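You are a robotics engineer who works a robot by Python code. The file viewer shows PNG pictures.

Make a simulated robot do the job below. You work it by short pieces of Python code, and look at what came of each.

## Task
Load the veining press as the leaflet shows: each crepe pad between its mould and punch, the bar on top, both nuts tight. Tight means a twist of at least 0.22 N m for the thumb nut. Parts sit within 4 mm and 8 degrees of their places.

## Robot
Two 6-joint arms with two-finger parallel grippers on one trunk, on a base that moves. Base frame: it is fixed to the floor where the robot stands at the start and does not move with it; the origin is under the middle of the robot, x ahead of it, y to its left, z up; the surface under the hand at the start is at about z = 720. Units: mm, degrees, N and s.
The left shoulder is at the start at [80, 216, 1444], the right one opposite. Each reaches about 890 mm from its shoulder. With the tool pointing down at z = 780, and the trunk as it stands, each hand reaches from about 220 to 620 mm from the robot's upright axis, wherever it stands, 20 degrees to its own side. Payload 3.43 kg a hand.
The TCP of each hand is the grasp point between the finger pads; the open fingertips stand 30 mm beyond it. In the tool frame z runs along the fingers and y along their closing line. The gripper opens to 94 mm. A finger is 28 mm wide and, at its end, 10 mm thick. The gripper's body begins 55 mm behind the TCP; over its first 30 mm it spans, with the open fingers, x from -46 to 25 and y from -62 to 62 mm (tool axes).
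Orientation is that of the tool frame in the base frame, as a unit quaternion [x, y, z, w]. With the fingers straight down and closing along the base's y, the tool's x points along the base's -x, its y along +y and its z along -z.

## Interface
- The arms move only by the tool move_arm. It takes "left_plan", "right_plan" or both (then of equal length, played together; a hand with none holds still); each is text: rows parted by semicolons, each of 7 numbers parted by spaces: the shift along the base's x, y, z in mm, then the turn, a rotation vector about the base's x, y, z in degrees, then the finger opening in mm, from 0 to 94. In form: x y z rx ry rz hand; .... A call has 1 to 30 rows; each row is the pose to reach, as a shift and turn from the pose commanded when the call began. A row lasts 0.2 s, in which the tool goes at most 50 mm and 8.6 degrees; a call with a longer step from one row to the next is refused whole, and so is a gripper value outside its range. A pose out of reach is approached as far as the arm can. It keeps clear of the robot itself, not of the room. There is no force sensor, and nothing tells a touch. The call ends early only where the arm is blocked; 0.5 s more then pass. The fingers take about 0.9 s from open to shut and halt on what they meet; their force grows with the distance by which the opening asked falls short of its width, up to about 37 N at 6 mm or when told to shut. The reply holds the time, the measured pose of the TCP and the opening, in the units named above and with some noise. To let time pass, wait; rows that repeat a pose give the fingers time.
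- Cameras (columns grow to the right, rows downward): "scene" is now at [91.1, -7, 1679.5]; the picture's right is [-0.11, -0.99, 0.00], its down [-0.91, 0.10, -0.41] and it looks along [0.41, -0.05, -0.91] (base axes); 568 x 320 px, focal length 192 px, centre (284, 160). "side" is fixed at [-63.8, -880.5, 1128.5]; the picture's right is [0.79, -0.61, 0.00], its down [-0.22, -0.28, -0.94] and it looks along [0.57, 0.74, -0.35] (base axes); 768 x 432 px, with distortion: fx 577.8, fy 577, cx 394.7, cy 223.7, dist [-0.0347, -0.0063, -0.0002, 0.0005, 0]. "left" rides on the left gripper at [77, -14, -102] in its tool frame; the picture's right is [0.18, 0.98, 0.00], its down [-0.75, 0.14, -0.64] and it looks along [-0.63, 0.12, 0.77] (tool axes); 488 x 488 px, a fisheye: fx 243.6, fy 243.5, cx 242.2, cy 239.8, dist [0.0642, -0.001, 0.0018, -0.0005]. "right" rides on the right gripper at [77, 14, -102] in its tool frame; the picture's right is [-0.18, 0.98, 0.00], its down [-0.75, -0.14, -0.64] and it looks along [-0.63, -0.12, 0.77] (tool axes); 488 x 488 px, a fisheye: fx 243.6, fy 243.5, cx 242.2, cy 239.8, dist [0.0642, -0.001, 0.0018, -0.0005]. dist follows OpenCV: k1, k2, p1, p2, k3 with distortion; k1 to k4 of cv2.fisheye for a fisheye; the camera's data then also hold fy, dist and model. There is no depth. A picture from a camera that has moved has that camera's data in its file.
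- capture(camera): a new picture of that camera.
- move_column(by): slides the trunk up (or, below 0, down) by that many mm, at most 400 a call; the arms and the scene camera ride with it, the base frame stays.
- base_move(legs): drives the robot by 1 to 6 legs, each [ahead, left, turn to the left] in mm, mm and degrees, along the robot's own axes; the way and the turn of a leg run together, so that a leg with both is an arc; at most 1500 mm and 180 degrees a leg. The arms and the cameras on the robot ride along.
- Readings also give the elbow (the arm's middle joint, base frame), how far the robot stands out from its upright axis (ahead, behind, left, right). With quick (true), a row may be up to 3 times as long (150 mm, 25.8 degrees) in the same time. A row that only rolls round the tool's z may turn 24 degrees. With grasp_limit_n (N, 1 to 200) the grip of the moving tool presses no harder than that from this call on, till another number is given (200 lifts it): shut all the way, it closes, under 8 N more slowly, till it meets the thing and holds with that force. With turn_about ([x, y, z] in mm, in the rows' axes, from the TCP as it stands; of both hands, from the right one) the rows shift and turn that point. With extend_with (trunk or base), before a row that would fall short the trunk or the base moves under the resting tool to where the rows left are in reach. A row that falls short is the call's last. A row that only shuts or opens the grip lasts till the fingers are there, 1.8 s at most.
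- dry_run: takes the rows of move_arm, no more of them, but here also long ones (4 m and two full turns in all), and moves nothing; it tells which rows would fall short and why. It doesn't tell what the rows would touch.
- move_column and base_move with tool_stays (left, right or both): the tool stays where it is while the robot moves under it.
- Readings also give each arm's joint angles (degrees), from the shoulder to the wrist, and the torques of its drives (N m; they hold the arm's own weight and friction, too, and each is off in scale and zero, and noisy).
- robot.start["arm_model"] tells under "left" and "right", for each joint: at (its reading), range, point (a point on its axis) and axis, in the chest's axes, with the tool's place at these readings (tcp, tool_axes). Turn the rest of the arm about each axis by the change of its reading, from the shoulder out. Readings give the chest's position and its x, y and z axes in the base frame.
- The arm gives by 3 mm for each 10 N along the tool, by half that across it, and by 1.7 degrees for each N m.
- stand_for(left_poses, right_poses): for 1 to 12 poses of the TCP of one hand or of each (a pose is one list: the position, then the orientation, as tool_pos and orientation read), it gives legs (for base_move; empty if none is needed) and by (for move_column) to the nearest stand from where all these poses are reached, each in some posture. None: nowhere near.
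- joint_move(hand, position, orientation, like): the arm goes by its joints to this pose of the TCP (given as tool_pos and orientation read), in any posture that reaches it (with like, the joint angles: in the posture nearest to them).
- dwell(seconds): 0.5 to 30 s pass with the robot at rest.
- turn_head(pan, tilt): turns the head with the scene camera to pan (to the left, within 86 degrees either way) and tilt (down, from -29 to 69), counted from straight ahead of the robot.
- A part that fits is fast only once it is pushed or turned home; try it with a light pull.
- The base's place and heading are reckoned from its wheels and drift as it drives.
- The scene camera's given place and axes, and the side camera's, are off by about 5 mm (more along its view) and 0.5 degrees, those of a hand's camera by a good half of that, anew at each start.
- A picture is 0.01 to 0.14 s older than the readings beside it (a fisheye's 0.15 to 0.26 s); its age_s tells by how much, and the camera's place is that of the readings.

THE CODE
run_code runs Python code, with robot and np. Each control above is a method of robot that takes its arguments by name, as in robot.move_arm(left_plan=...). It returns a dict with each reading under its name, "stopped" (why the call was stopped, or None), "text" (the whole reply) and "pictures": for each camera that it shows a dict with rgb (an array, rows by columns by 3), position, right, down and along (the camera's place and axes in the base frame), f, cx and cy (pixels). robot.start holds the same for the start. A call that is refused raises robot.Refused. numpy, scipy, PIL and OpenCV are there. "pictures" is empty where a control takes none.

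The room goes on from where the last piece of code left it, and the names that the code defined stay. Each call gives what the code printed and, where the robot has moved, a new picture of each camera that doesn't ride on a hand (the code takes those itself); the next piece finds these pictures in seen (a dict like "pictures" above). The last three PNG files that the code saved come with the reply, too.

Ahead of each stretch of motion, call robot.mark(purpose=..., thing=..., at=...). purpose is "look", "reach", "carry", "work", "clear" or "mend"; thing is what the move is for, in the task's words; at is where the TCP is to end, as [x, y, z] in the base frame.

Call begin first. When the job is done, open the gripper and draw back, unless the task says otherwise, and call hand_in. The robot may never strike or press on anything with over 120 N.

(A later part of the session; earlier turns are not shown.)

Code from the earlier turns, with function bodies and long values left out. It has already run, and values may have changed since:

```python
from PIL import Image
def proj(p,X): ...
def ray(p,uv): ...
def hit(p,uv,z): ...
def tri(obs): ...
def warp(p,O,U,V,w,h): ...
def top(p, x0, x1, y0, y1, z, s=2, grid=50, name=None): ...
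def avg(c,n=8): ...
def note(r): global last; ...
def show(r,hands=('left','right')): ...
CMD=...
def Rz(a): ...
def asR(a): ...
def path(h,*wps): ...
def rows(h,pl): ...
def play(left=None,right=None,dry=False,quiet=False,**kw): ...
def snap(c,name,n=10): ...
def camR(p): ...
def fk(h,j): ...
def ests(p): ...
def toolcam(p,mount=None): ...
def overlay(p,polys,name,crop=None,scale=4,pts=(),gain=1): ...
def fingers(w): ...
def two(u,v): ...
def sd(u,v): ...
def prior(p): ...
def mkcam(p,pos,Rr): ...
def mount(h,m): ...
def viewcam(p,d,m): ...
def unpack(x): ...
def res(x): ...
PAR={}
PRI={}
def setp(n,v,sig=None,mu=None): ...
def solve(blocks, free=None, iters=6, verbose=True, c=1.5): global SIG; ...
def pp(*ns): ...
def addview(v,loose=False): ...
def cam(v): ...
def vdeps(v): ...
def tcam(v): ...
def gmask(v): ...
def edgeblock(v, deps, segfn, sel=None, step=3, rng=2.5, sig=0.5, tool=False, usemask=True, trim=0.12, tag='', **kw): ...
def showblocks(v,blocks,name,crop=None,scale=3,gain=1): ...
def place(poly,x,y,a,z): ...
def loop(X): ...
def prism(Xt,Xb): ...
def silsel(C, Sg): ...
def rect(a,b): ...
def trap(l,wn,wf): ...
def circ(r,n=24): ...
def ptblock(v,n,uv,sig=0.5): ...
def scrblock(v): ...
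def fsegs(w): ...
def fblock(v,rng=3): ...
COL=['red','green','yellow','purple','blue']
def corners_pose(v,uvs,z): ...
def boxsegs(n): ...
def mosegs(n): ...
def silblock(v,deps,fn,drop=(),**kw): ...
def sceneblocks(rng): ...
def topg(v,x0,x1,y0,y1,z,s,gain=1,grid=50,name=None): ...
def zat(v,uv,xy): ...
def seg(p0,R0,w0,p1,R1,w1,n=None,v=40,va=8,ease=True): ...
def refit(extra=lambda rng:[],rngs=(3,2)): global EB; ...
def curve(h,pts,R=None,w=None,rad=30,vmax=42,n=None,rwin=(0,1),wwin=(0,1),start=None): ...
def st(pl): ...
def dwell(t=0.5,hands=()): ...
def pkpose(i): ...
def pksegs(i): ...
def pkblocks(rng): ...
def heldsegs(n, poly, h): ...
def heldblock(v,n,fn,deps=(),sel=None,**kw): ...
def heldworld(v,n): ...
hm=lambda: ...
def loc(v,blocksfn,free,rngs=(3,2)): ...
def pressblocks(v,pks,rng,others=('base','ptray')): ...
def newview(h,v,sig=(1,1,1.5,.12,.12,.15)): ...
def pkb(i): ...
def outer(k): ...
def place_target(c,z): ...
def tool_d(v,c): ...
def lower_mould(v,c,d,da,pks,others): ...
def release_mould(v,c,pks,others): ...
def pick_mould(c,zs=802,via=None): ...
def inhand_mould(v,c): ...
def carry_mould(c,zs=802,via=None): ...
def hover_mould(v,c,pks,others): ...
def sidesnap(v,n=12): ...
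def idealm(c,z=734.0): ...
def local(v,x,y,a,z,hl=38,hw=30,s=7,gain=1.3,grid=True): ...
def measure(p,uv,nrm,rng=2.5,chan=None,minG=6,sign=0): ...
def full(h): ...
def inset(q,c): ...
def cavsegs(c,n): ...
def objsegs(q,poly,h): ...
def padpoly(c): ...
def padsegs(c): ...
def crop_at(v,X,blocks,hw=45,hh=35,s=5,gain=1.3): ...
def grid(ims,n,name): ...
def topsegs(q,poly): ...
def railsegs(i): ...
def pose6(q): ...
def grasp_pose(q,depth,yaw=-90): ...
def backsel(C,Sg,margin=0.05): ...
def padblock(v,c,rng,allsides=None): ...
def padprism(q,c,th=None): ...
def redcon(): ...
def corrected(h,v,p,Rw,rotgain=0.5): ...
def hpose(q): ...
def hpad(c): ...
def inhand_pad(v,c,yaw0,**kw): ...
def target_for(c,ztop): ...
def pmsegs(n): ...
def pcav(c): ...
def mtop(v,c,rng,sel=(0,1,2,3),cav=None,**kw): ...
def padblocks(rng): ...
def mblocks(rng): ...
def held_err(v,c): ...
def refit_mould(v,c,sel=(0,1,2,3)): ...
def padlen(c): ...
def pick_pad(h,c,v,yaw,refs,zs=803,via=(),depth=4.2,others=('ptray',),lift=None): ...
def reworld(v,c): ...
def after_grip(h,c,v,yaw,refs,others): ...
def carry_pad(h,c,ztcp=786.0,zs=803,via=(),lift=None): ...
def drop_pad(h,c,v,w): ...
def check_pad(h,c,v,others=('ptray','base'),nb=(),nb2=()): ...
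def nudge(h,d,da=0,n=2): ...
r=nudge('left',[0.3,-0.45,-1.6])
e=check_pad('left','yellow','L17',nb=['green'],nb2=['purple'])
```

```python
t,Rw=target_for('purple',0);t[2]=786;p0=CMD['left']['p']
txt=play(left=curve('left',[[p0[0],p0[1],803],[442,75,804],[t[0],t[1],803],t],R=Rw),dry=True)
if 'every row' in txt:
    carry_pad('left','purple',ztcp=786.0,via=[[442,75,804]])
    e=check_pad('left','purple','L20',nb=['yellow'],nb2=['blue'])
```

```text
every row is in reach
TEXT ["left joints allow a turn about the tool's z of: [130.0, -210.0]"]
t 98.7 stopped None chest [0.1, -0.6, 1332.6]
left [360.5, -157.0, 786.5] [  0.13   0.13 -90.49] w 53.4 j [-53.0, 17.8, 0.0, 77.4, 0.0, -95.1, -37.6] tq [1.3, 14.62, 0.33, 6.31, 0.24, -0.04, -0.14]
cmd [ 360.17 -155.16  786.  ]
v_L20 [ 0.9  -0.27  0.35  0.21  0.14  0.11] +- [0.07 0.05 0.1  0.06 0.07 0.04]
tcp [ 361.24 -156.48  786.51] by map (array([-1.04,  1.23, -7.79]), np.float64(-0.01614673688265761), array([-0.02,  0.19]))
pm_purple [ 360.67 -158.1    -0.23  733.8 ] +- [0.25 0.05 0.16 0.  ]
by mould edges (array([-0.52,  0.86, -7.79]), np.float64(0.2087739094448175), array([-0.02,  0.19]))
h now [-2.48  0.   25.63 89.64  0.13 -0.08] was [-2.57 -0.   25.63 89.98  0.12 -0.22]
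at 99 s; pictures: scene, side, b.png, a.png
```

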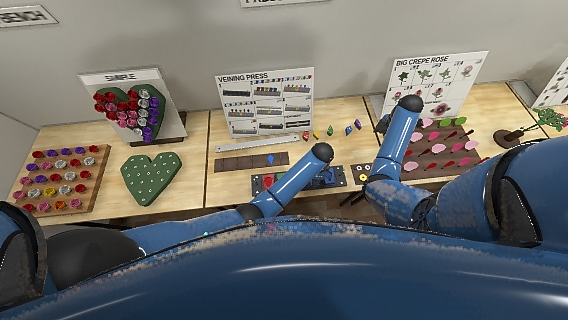

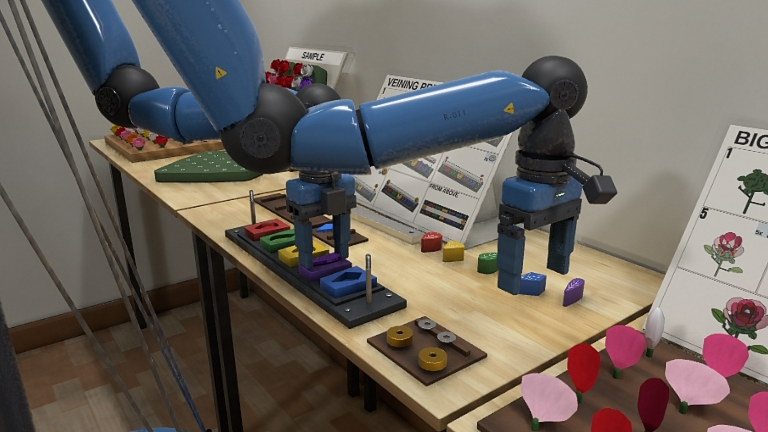

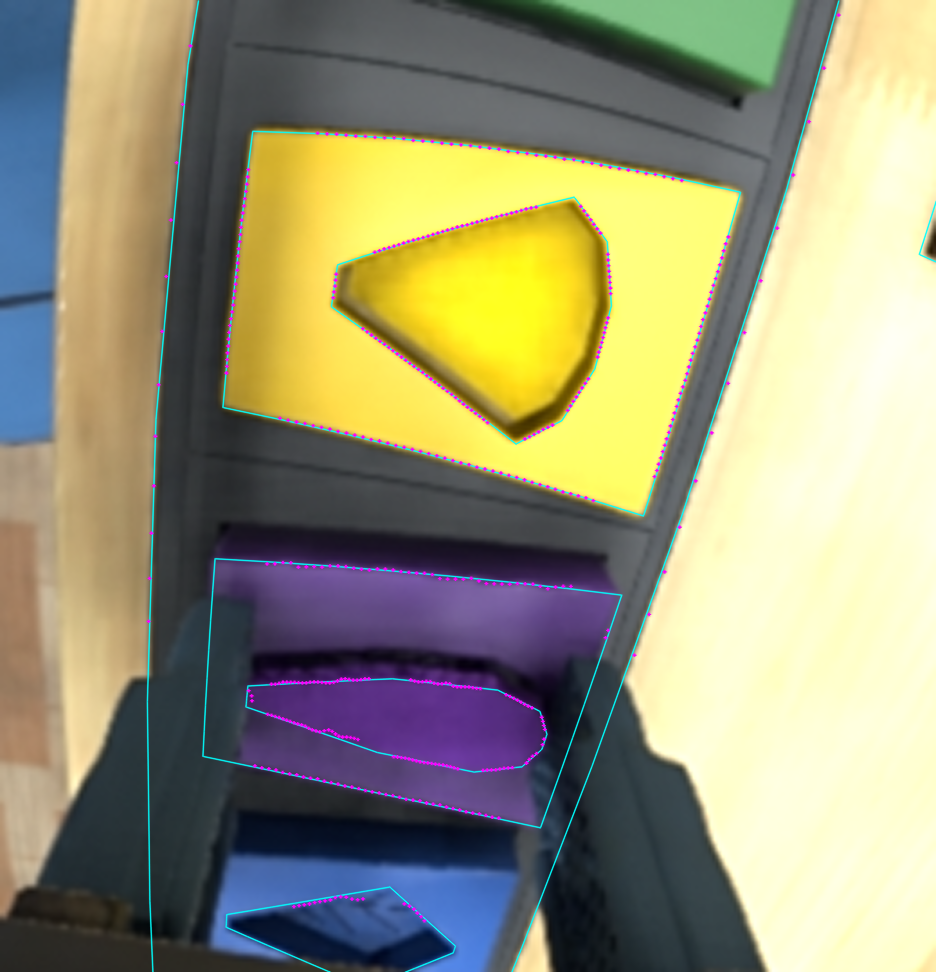

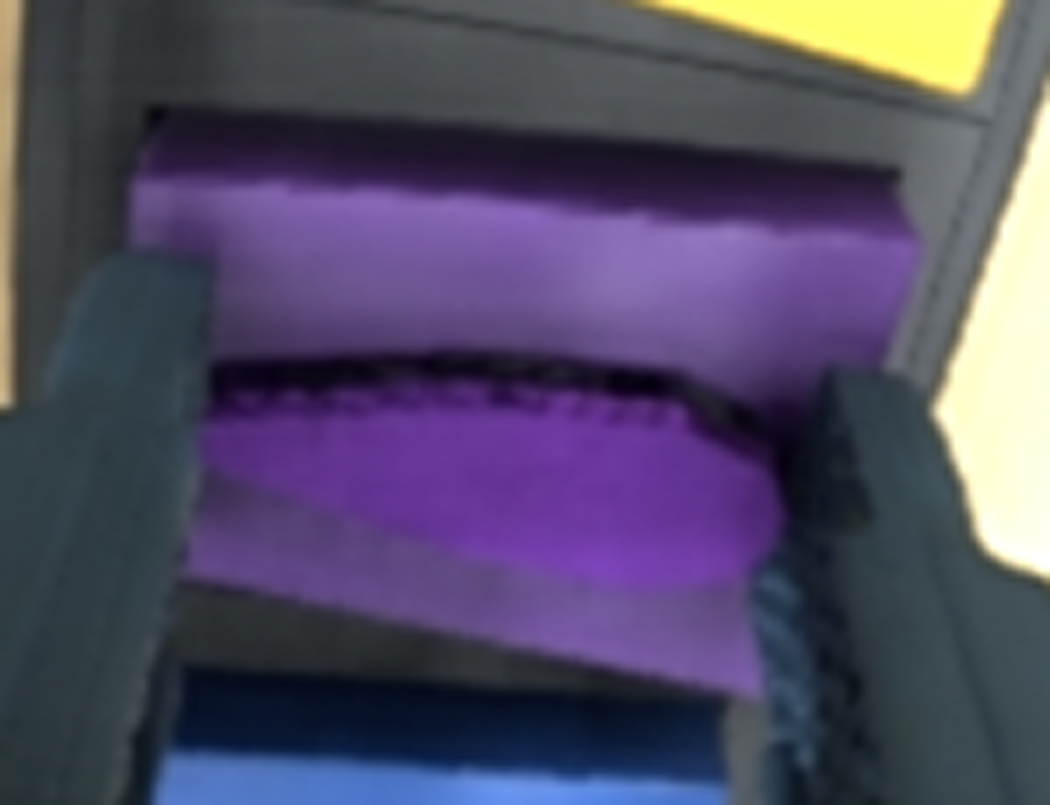

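```python
PAR['pm_purple'][:2]=[360.25,-157.9]
r=nudge('left',[-0.55,0.5,-1.7]);show(r,['left'])
e=check_pad('left','purple','L21',nb=['yellow'],nb2=['blue'])
```

```text
TEXT ["left joints allow a turn about the tool's z of: [130.0, -210.0]"]
t 99.5 stopped None chest [0.1, -0.6, 1332.6]
left [359.5, -155.7, 784.0] [  0.13   0.13 -90.49] w 53.4 j [-53.0, 17.6, 0.0, 77.3, 0.0, -94.8, -37.6] tq [1.37, 14.29, 0.34, 6.33, 0.16, -0.05, -0.16]
v_L21 [ 0.83 -0.2   0.32  0.12  0.13  0.13] +- [0.07 0.05 0.11 0.07 0.07 0.04]
tcp [ 360.44 -155.55  784.42] by map (array([-0.11,  0.15, -5.7 ]), np.float64(0.20179456837728815), array([-0.07,  0.25]))
pm_purple [ 361.55 -157.92   -0.3   733.8 ] +- [0.28 0.05 0.16 0.  ]
by mould edges (array([ 1.19,  0.12, -5.7 ]), np.float64(0.13285803257593753), array([-0.07,  0.25]))
h now [-2.5   0.03 25.63 89.56  0.13 -0.07] was [-2.57 -0.   25.63 89.98  0.12 -0.22]
at 100 s; pictures: scene, side, b.png, a.png
```

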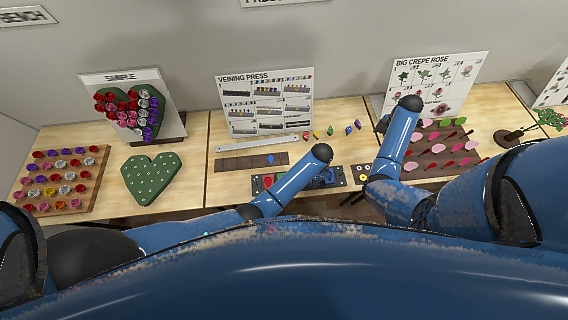

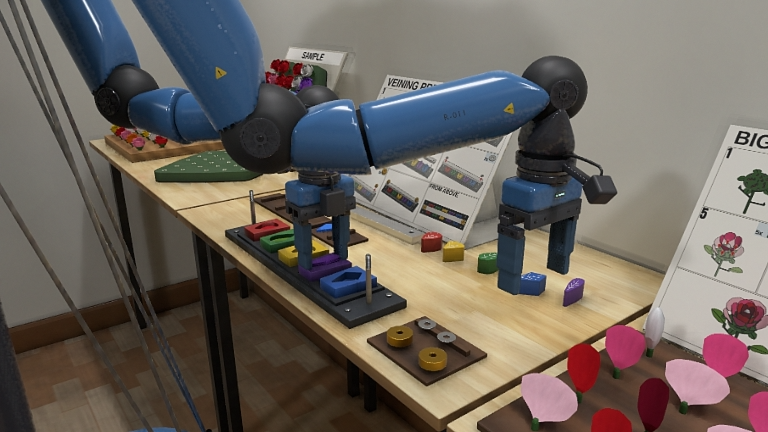

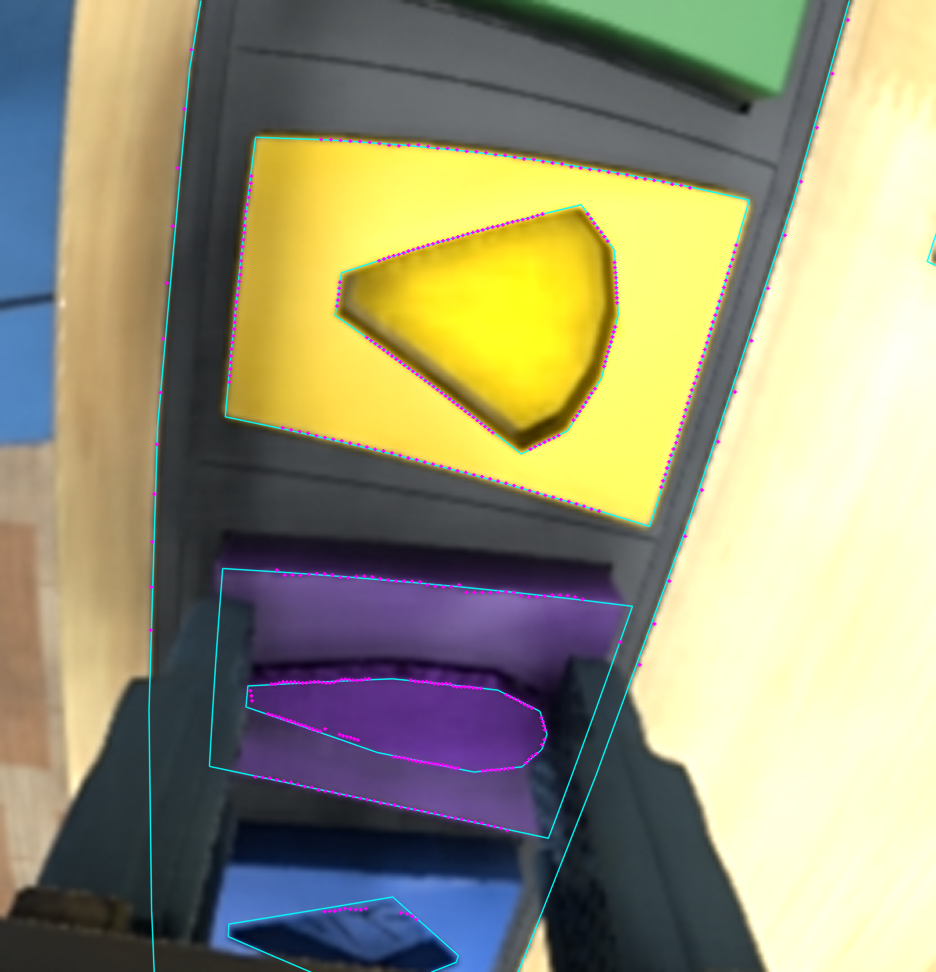

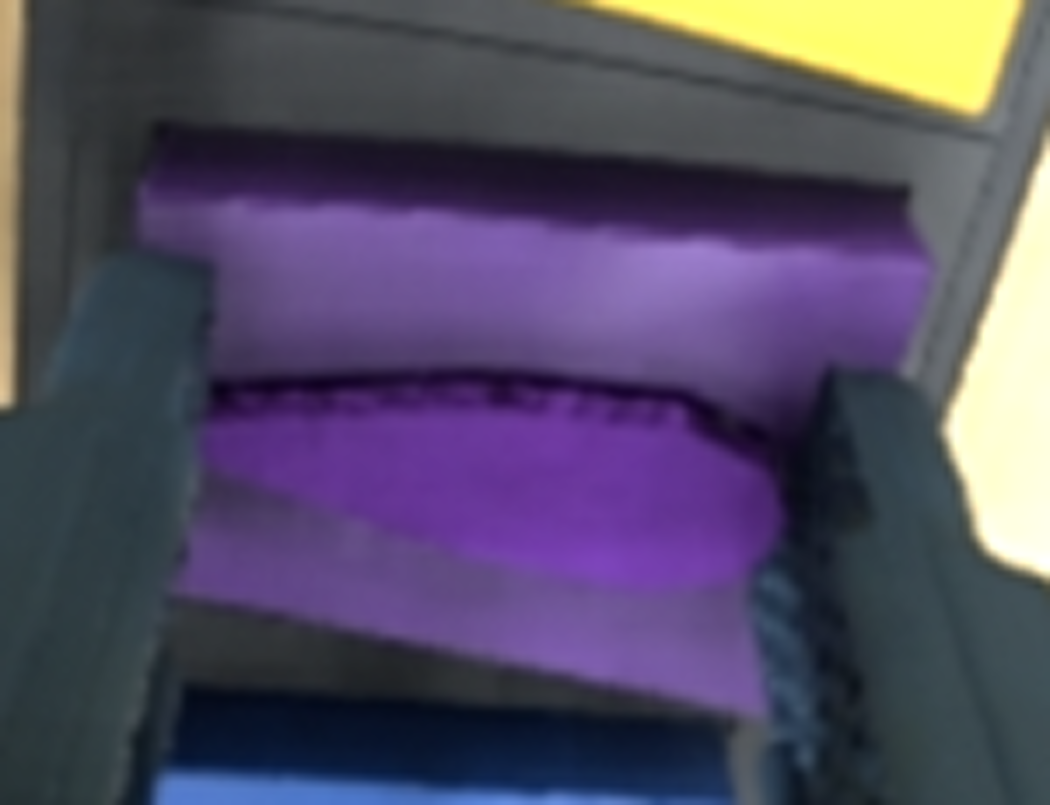

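```python
PAR['pm_purple'][:3]=[360.2,-157.9,-0.35]
drop_pad('left','purple','L22',61)
```

```text
TEXT ["left joints allow a turn about the tool's z of: [130.0, -210.0]"]
at 101 s; pictures: scene, side, b.png
```

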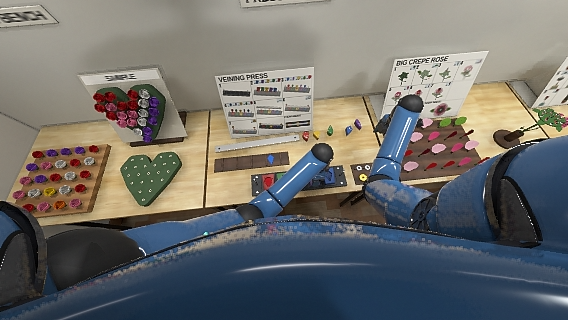

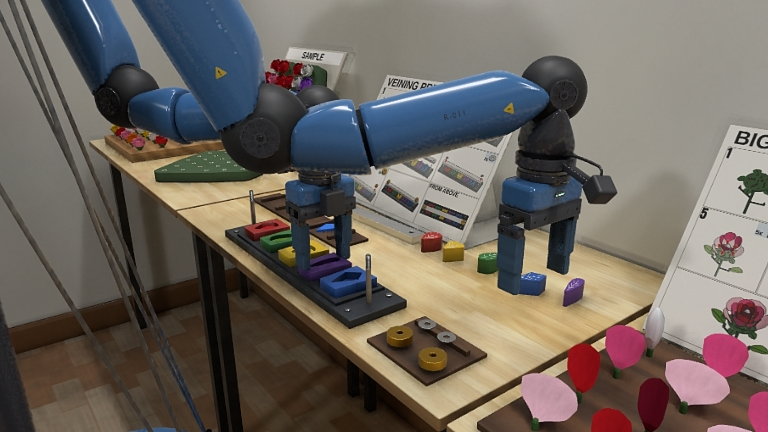

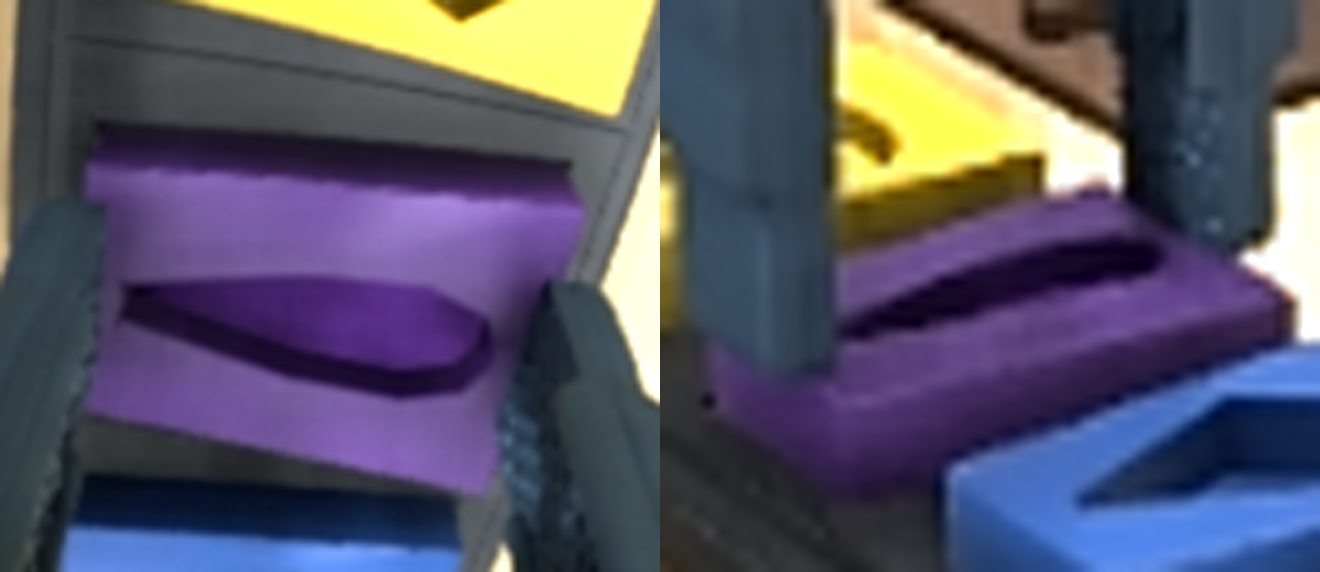

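```python
B=loc('L22',lambda rng:pressblocks('L22',{},rng,('ptray','base'))+mtop('L22','yellow',rng),['v_L22'],(3,2,2))
PRI['pm_purple']=(PAR['pm_purple'].copy(),np.array([1,1,.5,1e-4]));loc('L22',lambda rng:mtop('L22','purple',rng),['pm_purple'],(2.5,1.5));pp('pm_purple')
c='blue';q=PAR['pd_blue'].copy();q[4:]=0;a,b=padlen(c);print(q,a,b)
gp,gR=grasp_pose(q,3.4,90);gp=gp+Rz(q[3]).apply([(a+b)/2,-3,0])
rp=curve('right',[[gp[0],gp[1]-20,812],[gp[0],gp[1],gp[2]+30],gp+[0,0,2]],R=gR,w=b-a+9,rad=20,rwin=(0.1,0.8),wwin=(0.05,0.6),vmax=36)
p0=CMD['left']['p']
lp=curve('left',[[p0[0],p0[1],812],[470,80,835],[520,265,850]],R=-88,rad=22,vmax=44)
print(len(rp),len(lp),[round(l[0][1]-r_[0][1]) for l,r_ in zip(lp,rp)])
rp+=[(gp,gR,rp[-1][2])]*2+[(gp,gR,0)]*3
txt=play(lp,rp,dry=True)
if 'every row' in txt:
    robot.mark(purpose='reach',thing='blue crepe pad',at=list(gp))
    r=play(lp,rp,grasp_limit_n=10)
    after_grip('right','blue','R25',90,[],('ptray','base'));newview('left','L23')
```

```text
pm_purple [ 360.35 -158.18   -0.09  733.8 ] +- [0.09 0.03 0.12 0.  ]
[479.51  28.62 730.19   3.98   0.     0.  ] -25.693745971512055 24.80501539850079
18 14 [307, 301, 304, 307, 310, 313, 316, 320, 325, 331, 336, 333, 313, 282]
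every row is in reach
t 106.0 stopped None chest [0.0, -0.3, 1332.6]
left [521.1, 264.1, 848.2] [  0.38   0.   -88.05] w 61.3 j [6.1, 14.8, 0.0, 92.9, -0.1, -107.4, -94.3] tq [1.27, 13.78, 0.3, 6.1, 0.24, -0.02, -0.17]
right [478.6, 25.2, 755.7] [-0.   -0.   93.89] w 50.5 j [-31.3, 18.2, 0.0, 71.3, -0.1, -89.6, -62.5] tq [0.25, 14.5, -0.29, 6.44, -0.03, 0.14, -0.03]
 cmd [520. 265. 850.] [  0.   0. -88.] err [ 1.1 -0.9 -1.8]
 cmd [479.3  25.6 756.8] [ 0.    0.   93.98] err [-0.7 -0.4 -1.1]
TEXT ["left joints allow a turn about the tool's z of: [70.0, -260.0]", "right joints allow a turn about the tool's z of: [230.0, -110.0]"]
v_R25 [-0.05  1.03 -0.31 -0.   -0.09  0.  ] +- [0.12 0.08 0.2  0.11 0.09 0.08]
[478.58  26.49 755.78]
expected [-2.08 -1.01 25.59] [ 0.16 -0.1  -0.18]
h [ -2.08  -0.55  25.56 -89.93   0.04  -0.38] +- [0.07 0.07 0.1  0.3  0.27 0.25]
at 106 s; pictures: scene, side, a.png
```

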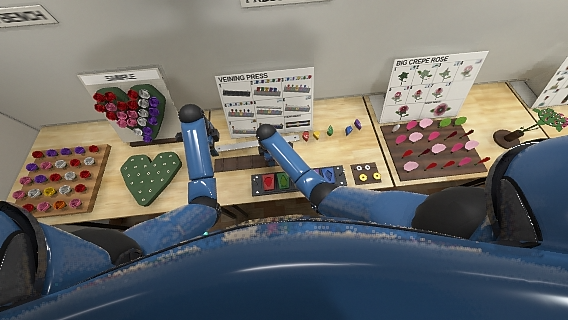

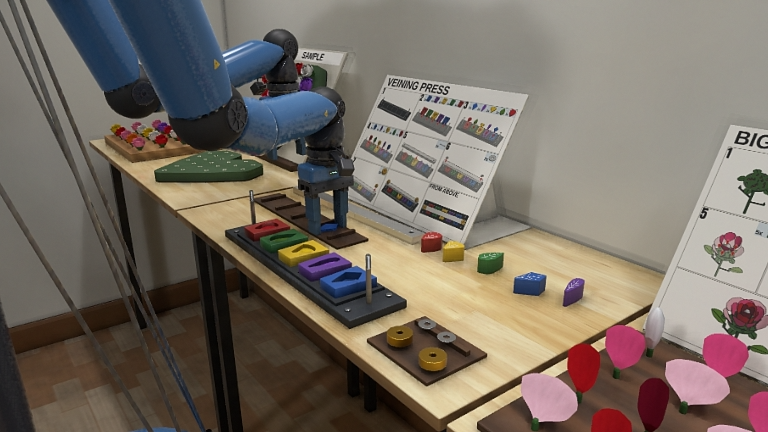

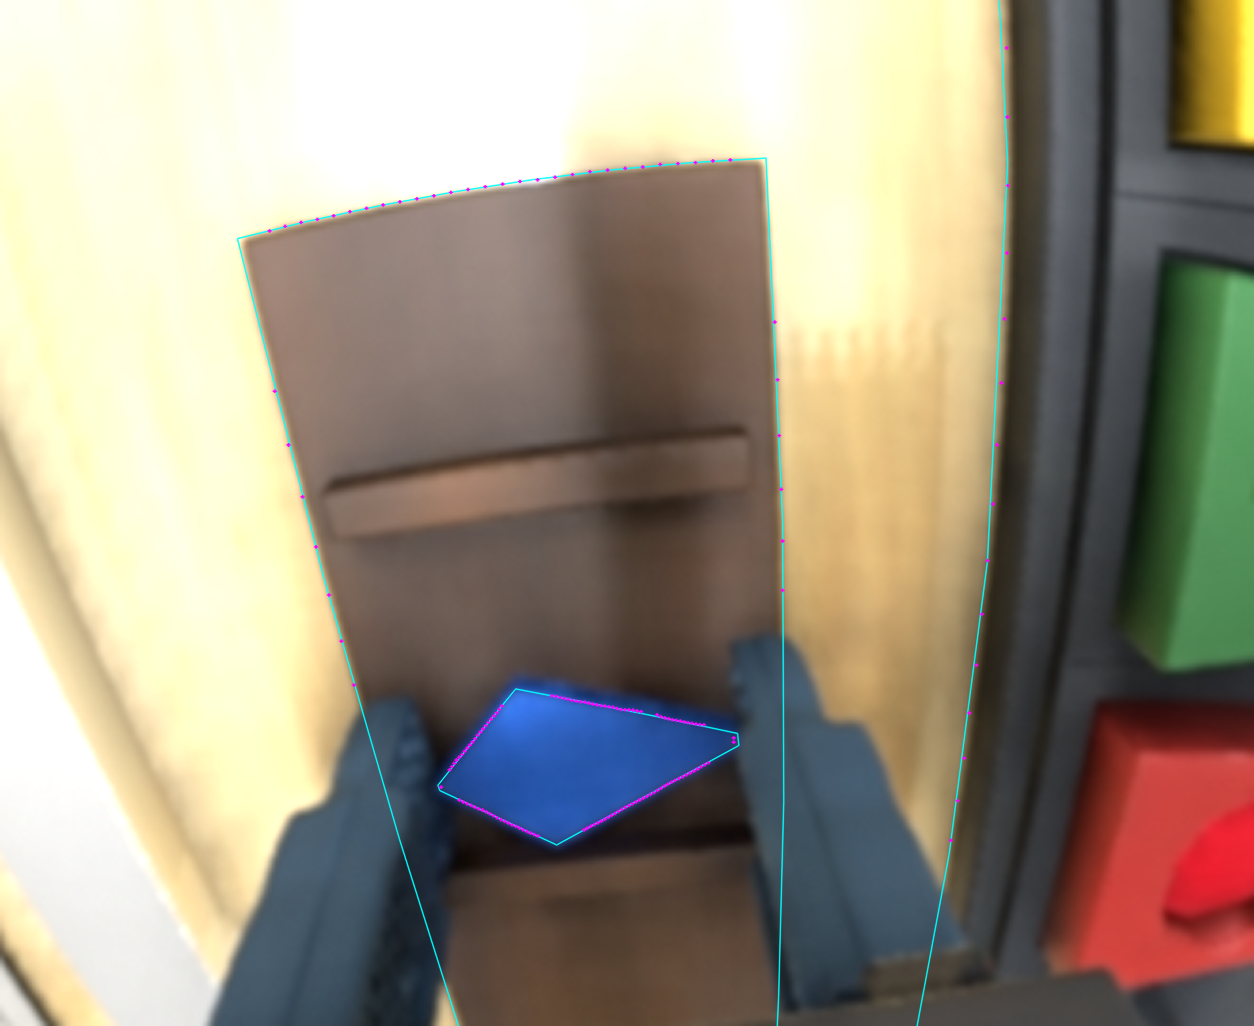

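```python
carry_pad('right','blue',ztcp=785.8)
e=check_pad('right','blue','R26',others=('base','ntray'),nb2=['purple'])
```

```text
TEXT ["right joints allow a turn about the tool's z of: [260.0, -80.0]"]
t 109.8 stopped None chest [0.1, -0.4, 1332.6]
right [360.2, -226.1, 788.1] [ 0.25 -0.13 90.16] w 50.5 j [2.3, -11.8, 0.0, 112.3, 0.2, -100.5, -92.4] tq [0.1, 5.39, -0.26, 6.89, 0.1, 0.0, -0.03]
cmd [ 358.89 -226.6   785.8 ]
v_R26 [ 0.38 -0.38  0.25 -0.08  0.   -0.03] +- [0.14 0.11 0.22 0.07 0.08 0.06]
tcp [ 360.16 -226.82  787.03] by map (array([-1.23,  0.15, -8.4 ]), np.float64(-0.17313095942792084), array([0.53, 0.02]))
pm_blue [ 359.26 -224.88    0.26  733.8 ] +- [0.22 0.05 0.17 0.  ]
by mould edges (array([-1.42, -0.21, -8.4 ]), np.float64(0.14419607557304165), array([0.53, 0.02]))
h now [ -2.01  -0.72  25.56 -90.33   0.01  -0.78] was [ -2.08  -0.55  25.56 -89.93   0.04  -0.38]
at 110 s; pictures: scene, side, b.png, a.png
```

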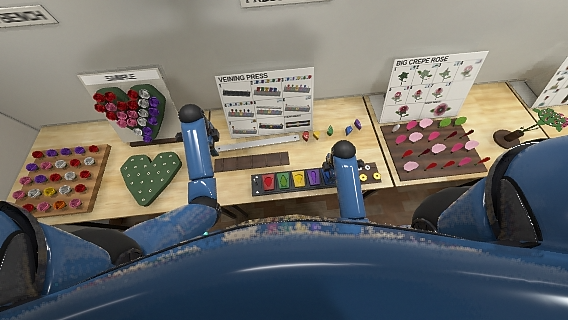

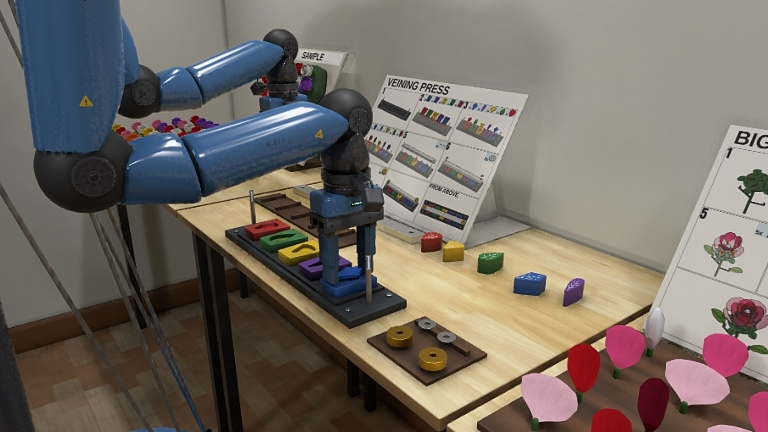

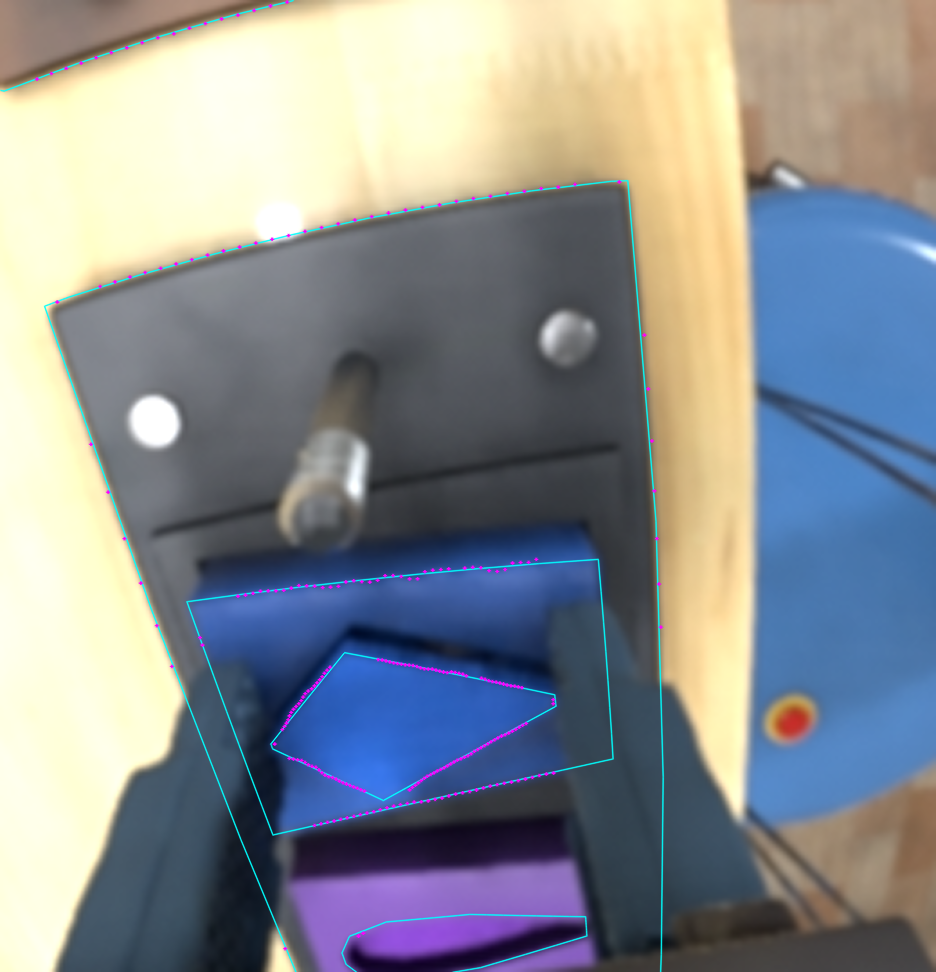

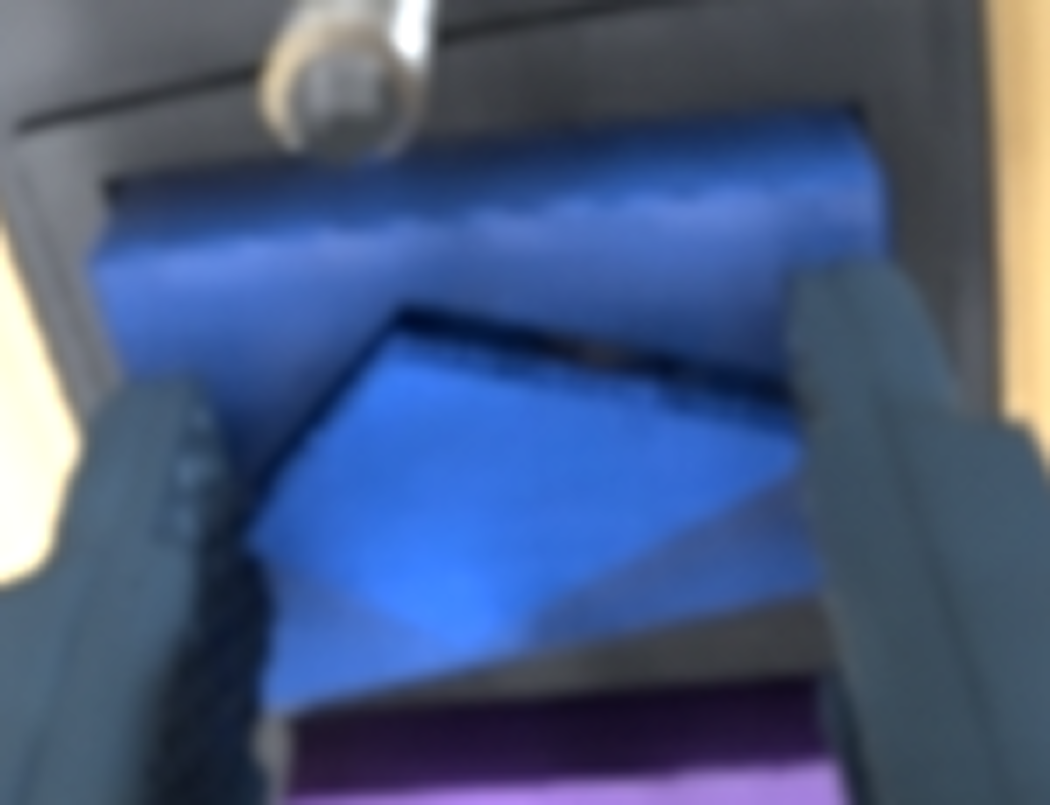

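```python
PAR['pm_blue'][:3]=[359.4,-224.65,0]
r=nudge('right',[-0.8,0,-2.2]);show(r,['right'])
e=check_pad('right','blue','R27',others=('base','ntray'),nb2=['purple'])
```

```text
TEXT ["right joints allow a turn about the tool's z of: [260.0, -80.0]"]
t 110.7 stopped None chest [0.1, -0.3, 1332.7]
right [358.7, -226.8, 784.1] [-0.   -0.13 90.08] w 50.5 j [2.3, -12.1, 0.0, 112.0, 0.1, -99.9, -92.3] tq [-0.27, 3.84, -0.24, 6.3, 0.08, -0.14, -0.01]
v_R27 [ 0.36  0.21  0.26 -0.08  0.   -0.04] +- [0.14 0.1  0.21 0.07 0.08 0.06]
tcp [ 358.9  -226.49  784.1 ] by map (array([-0.05, -0.25, -5.46]), np.float64(-0.10032574339306251), array([ 0.41, -0.05]))
pm_blue [ 359.22 -225.01    0.41  733.8 ] +- [0.23 0.05 0.16 0.  ]
by mould edges (array([-0.23, -0.61, -5.46]), np.float64(0.3077118939089107), array([ 0.41, -0.05]))
h now [ -2.    -0.71  25.56 -90.42   0.02  -0.68] was [ -2.08  -0.55  25.56 -89.93   0.04  -0.38]
at 111 s; pictures: scene, side, b.png, a.png
```

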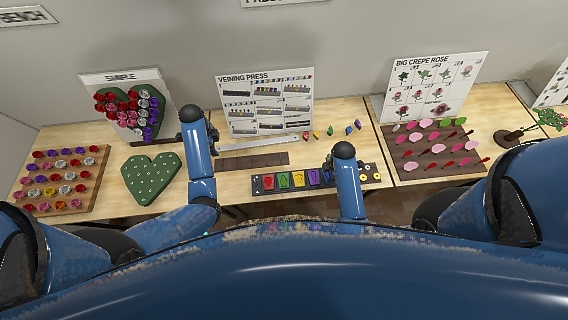

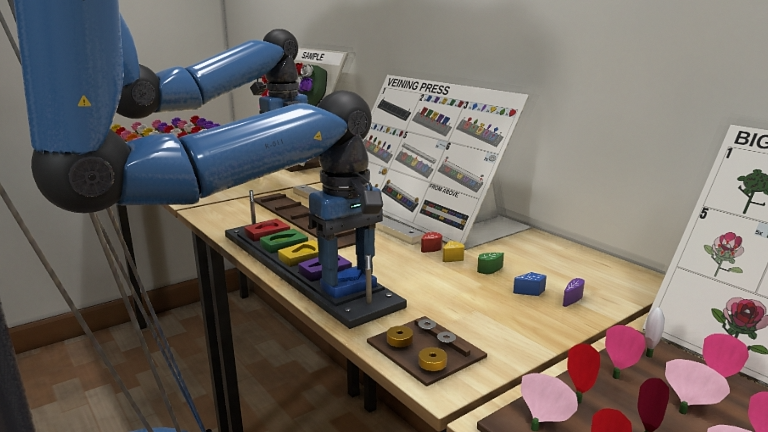

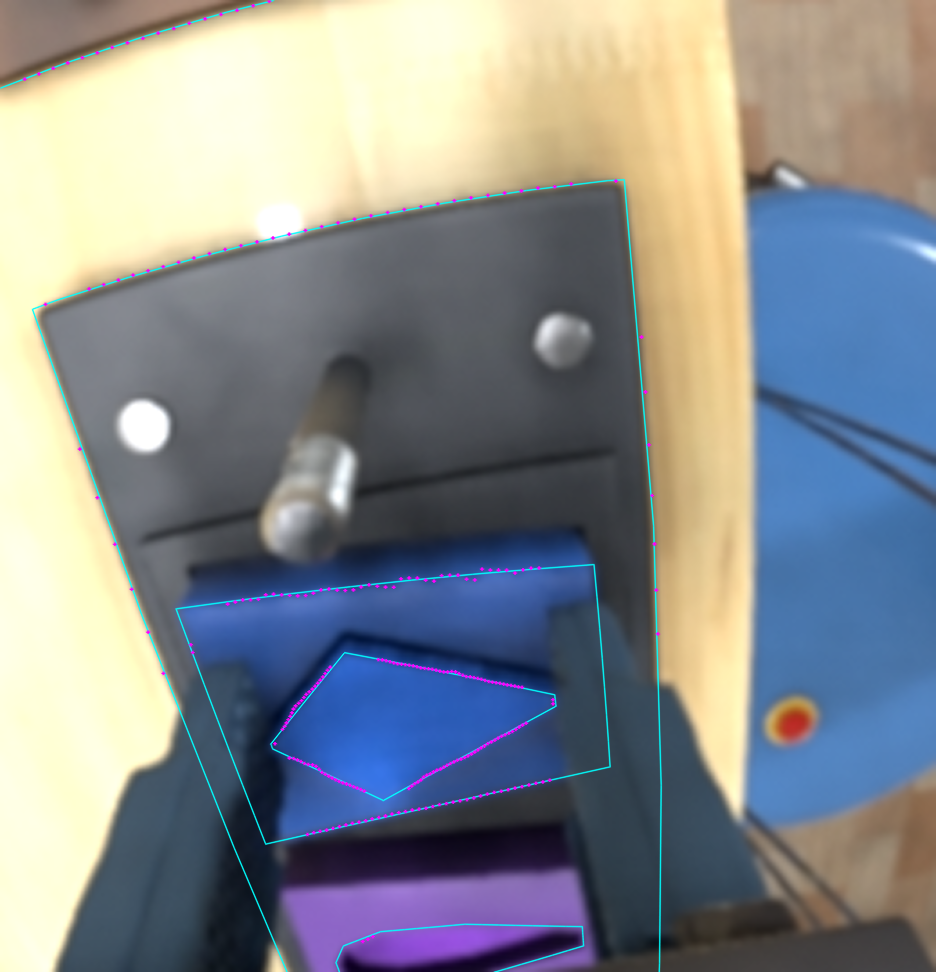

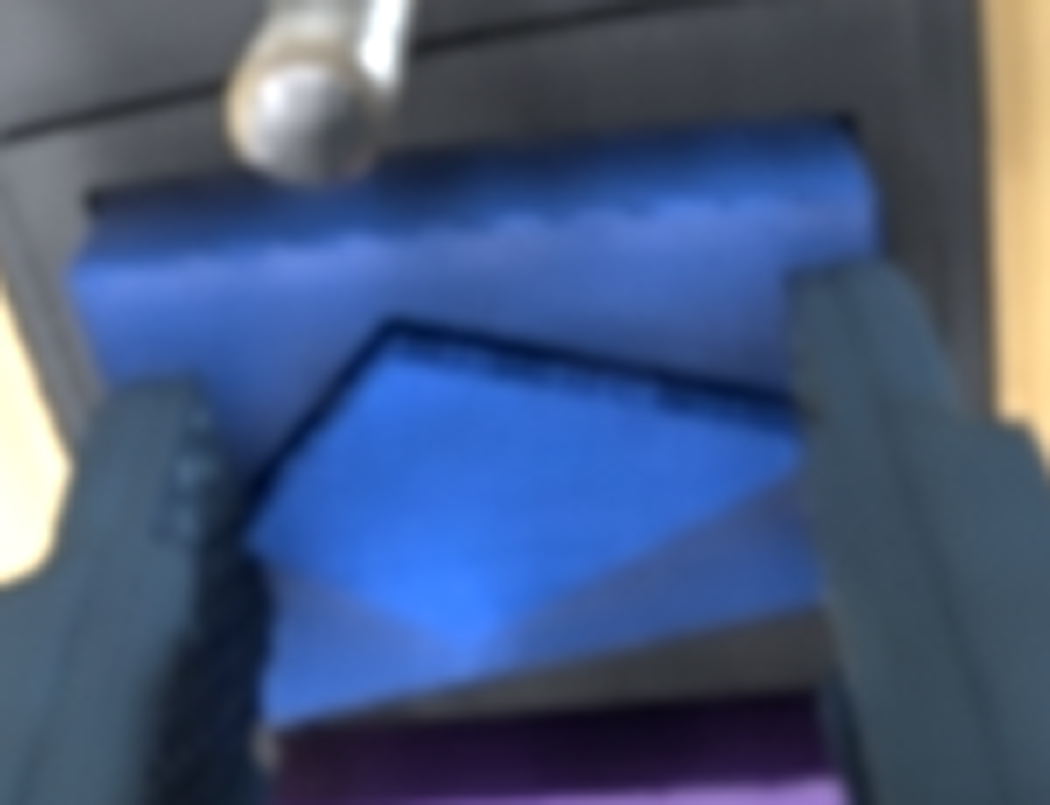

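```python
PAR['pm_blue'][:3]=[359.4,-224.7,0]
drop_pad('right','blue','R28',58)
B=loc('R28',lambda rng:pressblocks('R28',{},rng,('ntray','base')),['v_R28'],(3,2,2))
PRI['pm_blue']=(PAR['pm_blue'].copy(),np.array([1,1,.5,1e-4]));loc('R28',lambda rng:mtop('R28','blue',rng),['pm_blue'],(2.5,1.5));pp('pm_blue')
Image.fromarray(np.concatenate([topg(v,545,655,-470,-110,748,3.6,1,10) for v in('L1','R16','R4')])).save('a.png')
```

```text
TEXT ["right joints allow a turn about the tool's z of: [260.0, -80.0]"]
pm_blue [ 358.83 -225.32    0.25  733.8 ] +- [0.07 0.03 0.14 0.  ]
at 112 s; pictures: scene, side, b.png, a.png
```

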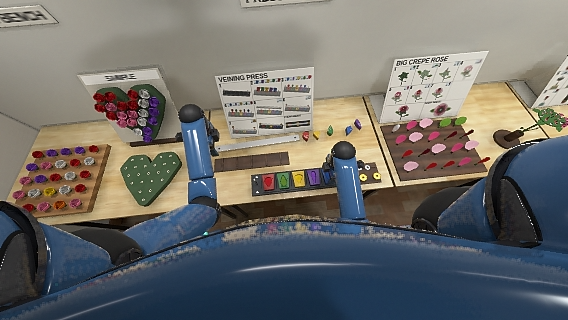

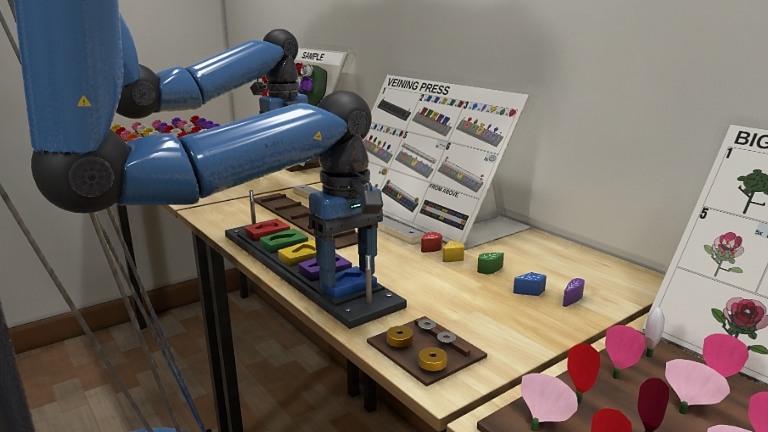

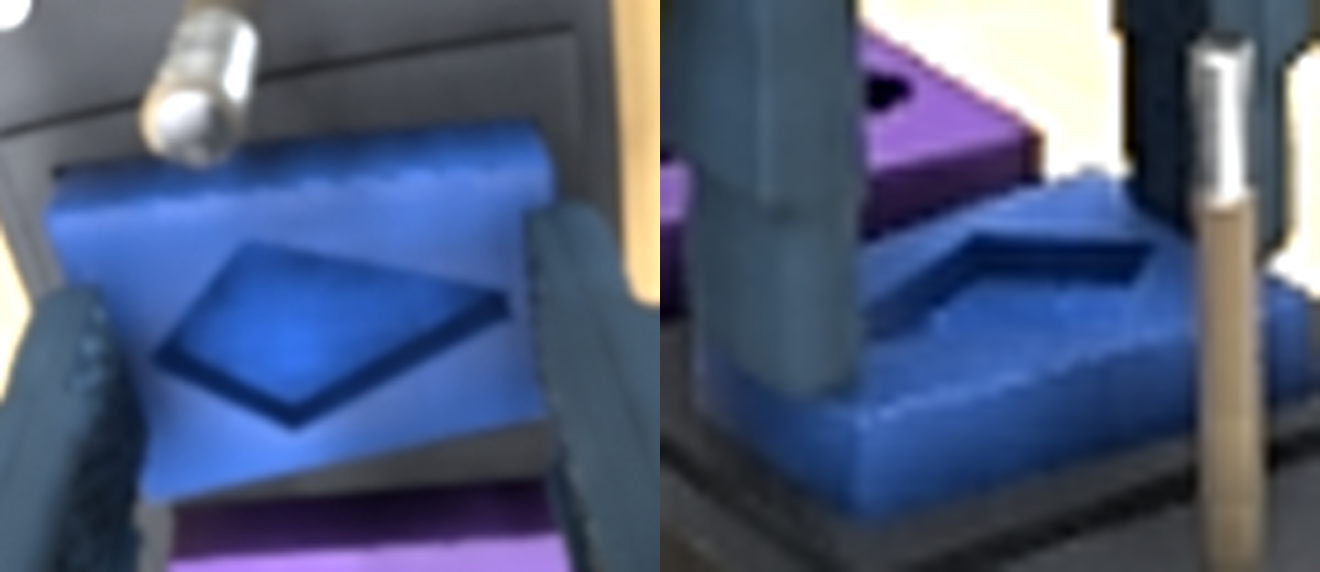

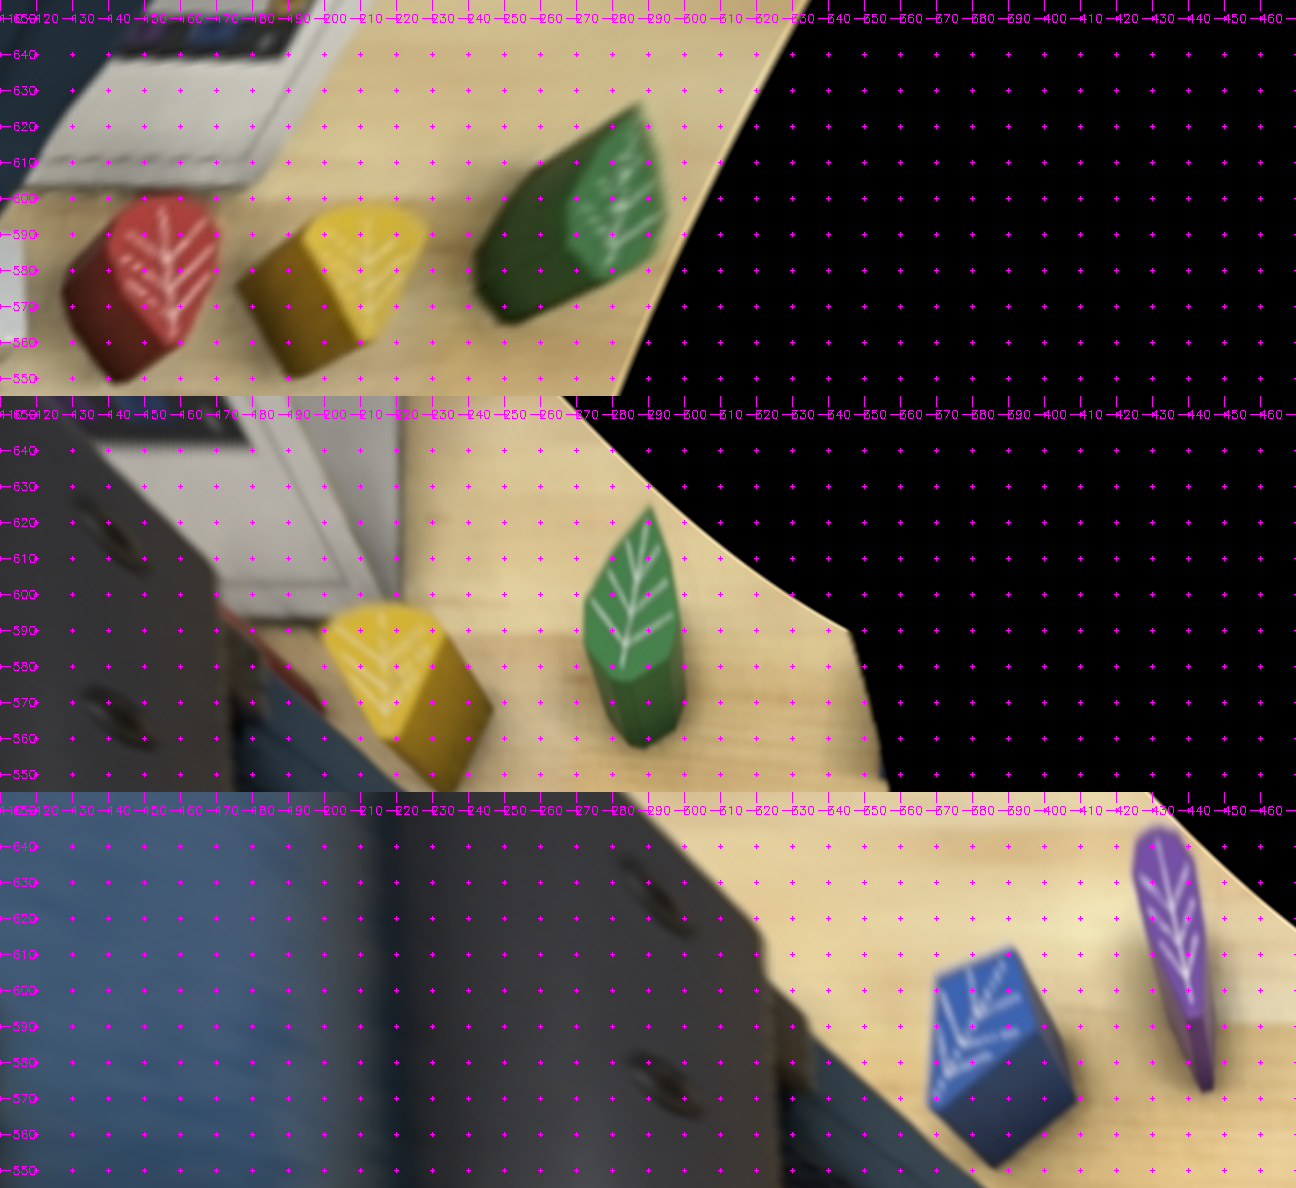

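```python
setp('puh',[26],3)
for c,q in dict(red=(582.5,-157.5,3),yellow=(581.5,-214.5,-1),green=(603.5,-286,-8),blue=(592,-380,-27),purple=(621,-436,11)).items(): setp('pu_'+c,q,6);setp('pc_'+c,[2],1)
def pupoly(c): return inset(full(PAR['cv_'+c]),PAR['pc_'+c][0])
def pusegs(c):
    x,y,a=PAR['pu_'+c];z=PAR['zt'][0];q=pupoly(c);return prism(place(q,x,y,a,z+PAR['puh'][0]),place(q,x,y,a,z))
UV={'red':['L0','L1','L2','D6','R8'],'yellow':['L0','L1','D6','R8','R16'],'green':['L0','L1','D6','R16','R20'],'blue':['D6','R3','R4','R20'],'purple':['D6','R3','R4','R12','R24']}
B=loc('R24',lambda rng:pressblocks('R24',{},rng,('ntray',)),['v_R24'],(3,2,2))
def pubs(rng): return [silblock(v,['pu_'+c,'pc_'+c,'puh'],lambda c=c:pusegs(c),rng=rng,step=1.5,minG=6,trim=.15,tag=c,chan=(1,0,-1) if c=='yellow' else None) for c in COL for v in UV[c]]
free=['puh']+['pu_'+c for c in COL]+['pc_'+c for c in COL]
B=loc(None,pubs,free,(4,3,2,1.5));pp(*free)
grid([crop_at(v,[*PAR['pu_'+c][:2],733],B,40,40,4,1.1) for c in COL for v in UV[c][-4:]],4,'a.png')
```

```text
puh [25.77] +- [0.05]
pu_red [ 581.25 -158.15    4.94] +- [0.05 0.04 0.24]
pu_green [ 603.22 -285.81   -9.78] +- [0.06 0.03 0.15]
pu_yellow [ 581.04 -214.63    2.11] +- [0.05 0.05 0.28]
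pu_purple [ 621.31 -435.75   11.96] +- [0.09 0.03 0.1 ]
pu_blue [ 591.86 -378.77  -27.75] +- [0.07 0.03 0.17]
pc_red [1.17] +- [0.03]
pc_green [1.04] +- [0.03]
pc_yellow [1.58] +- [0.03]
pc_purple [1.07] +- [0.03]
pc_blue [0.9] +- [0.03]
at 112 s; pictures: a.png
```

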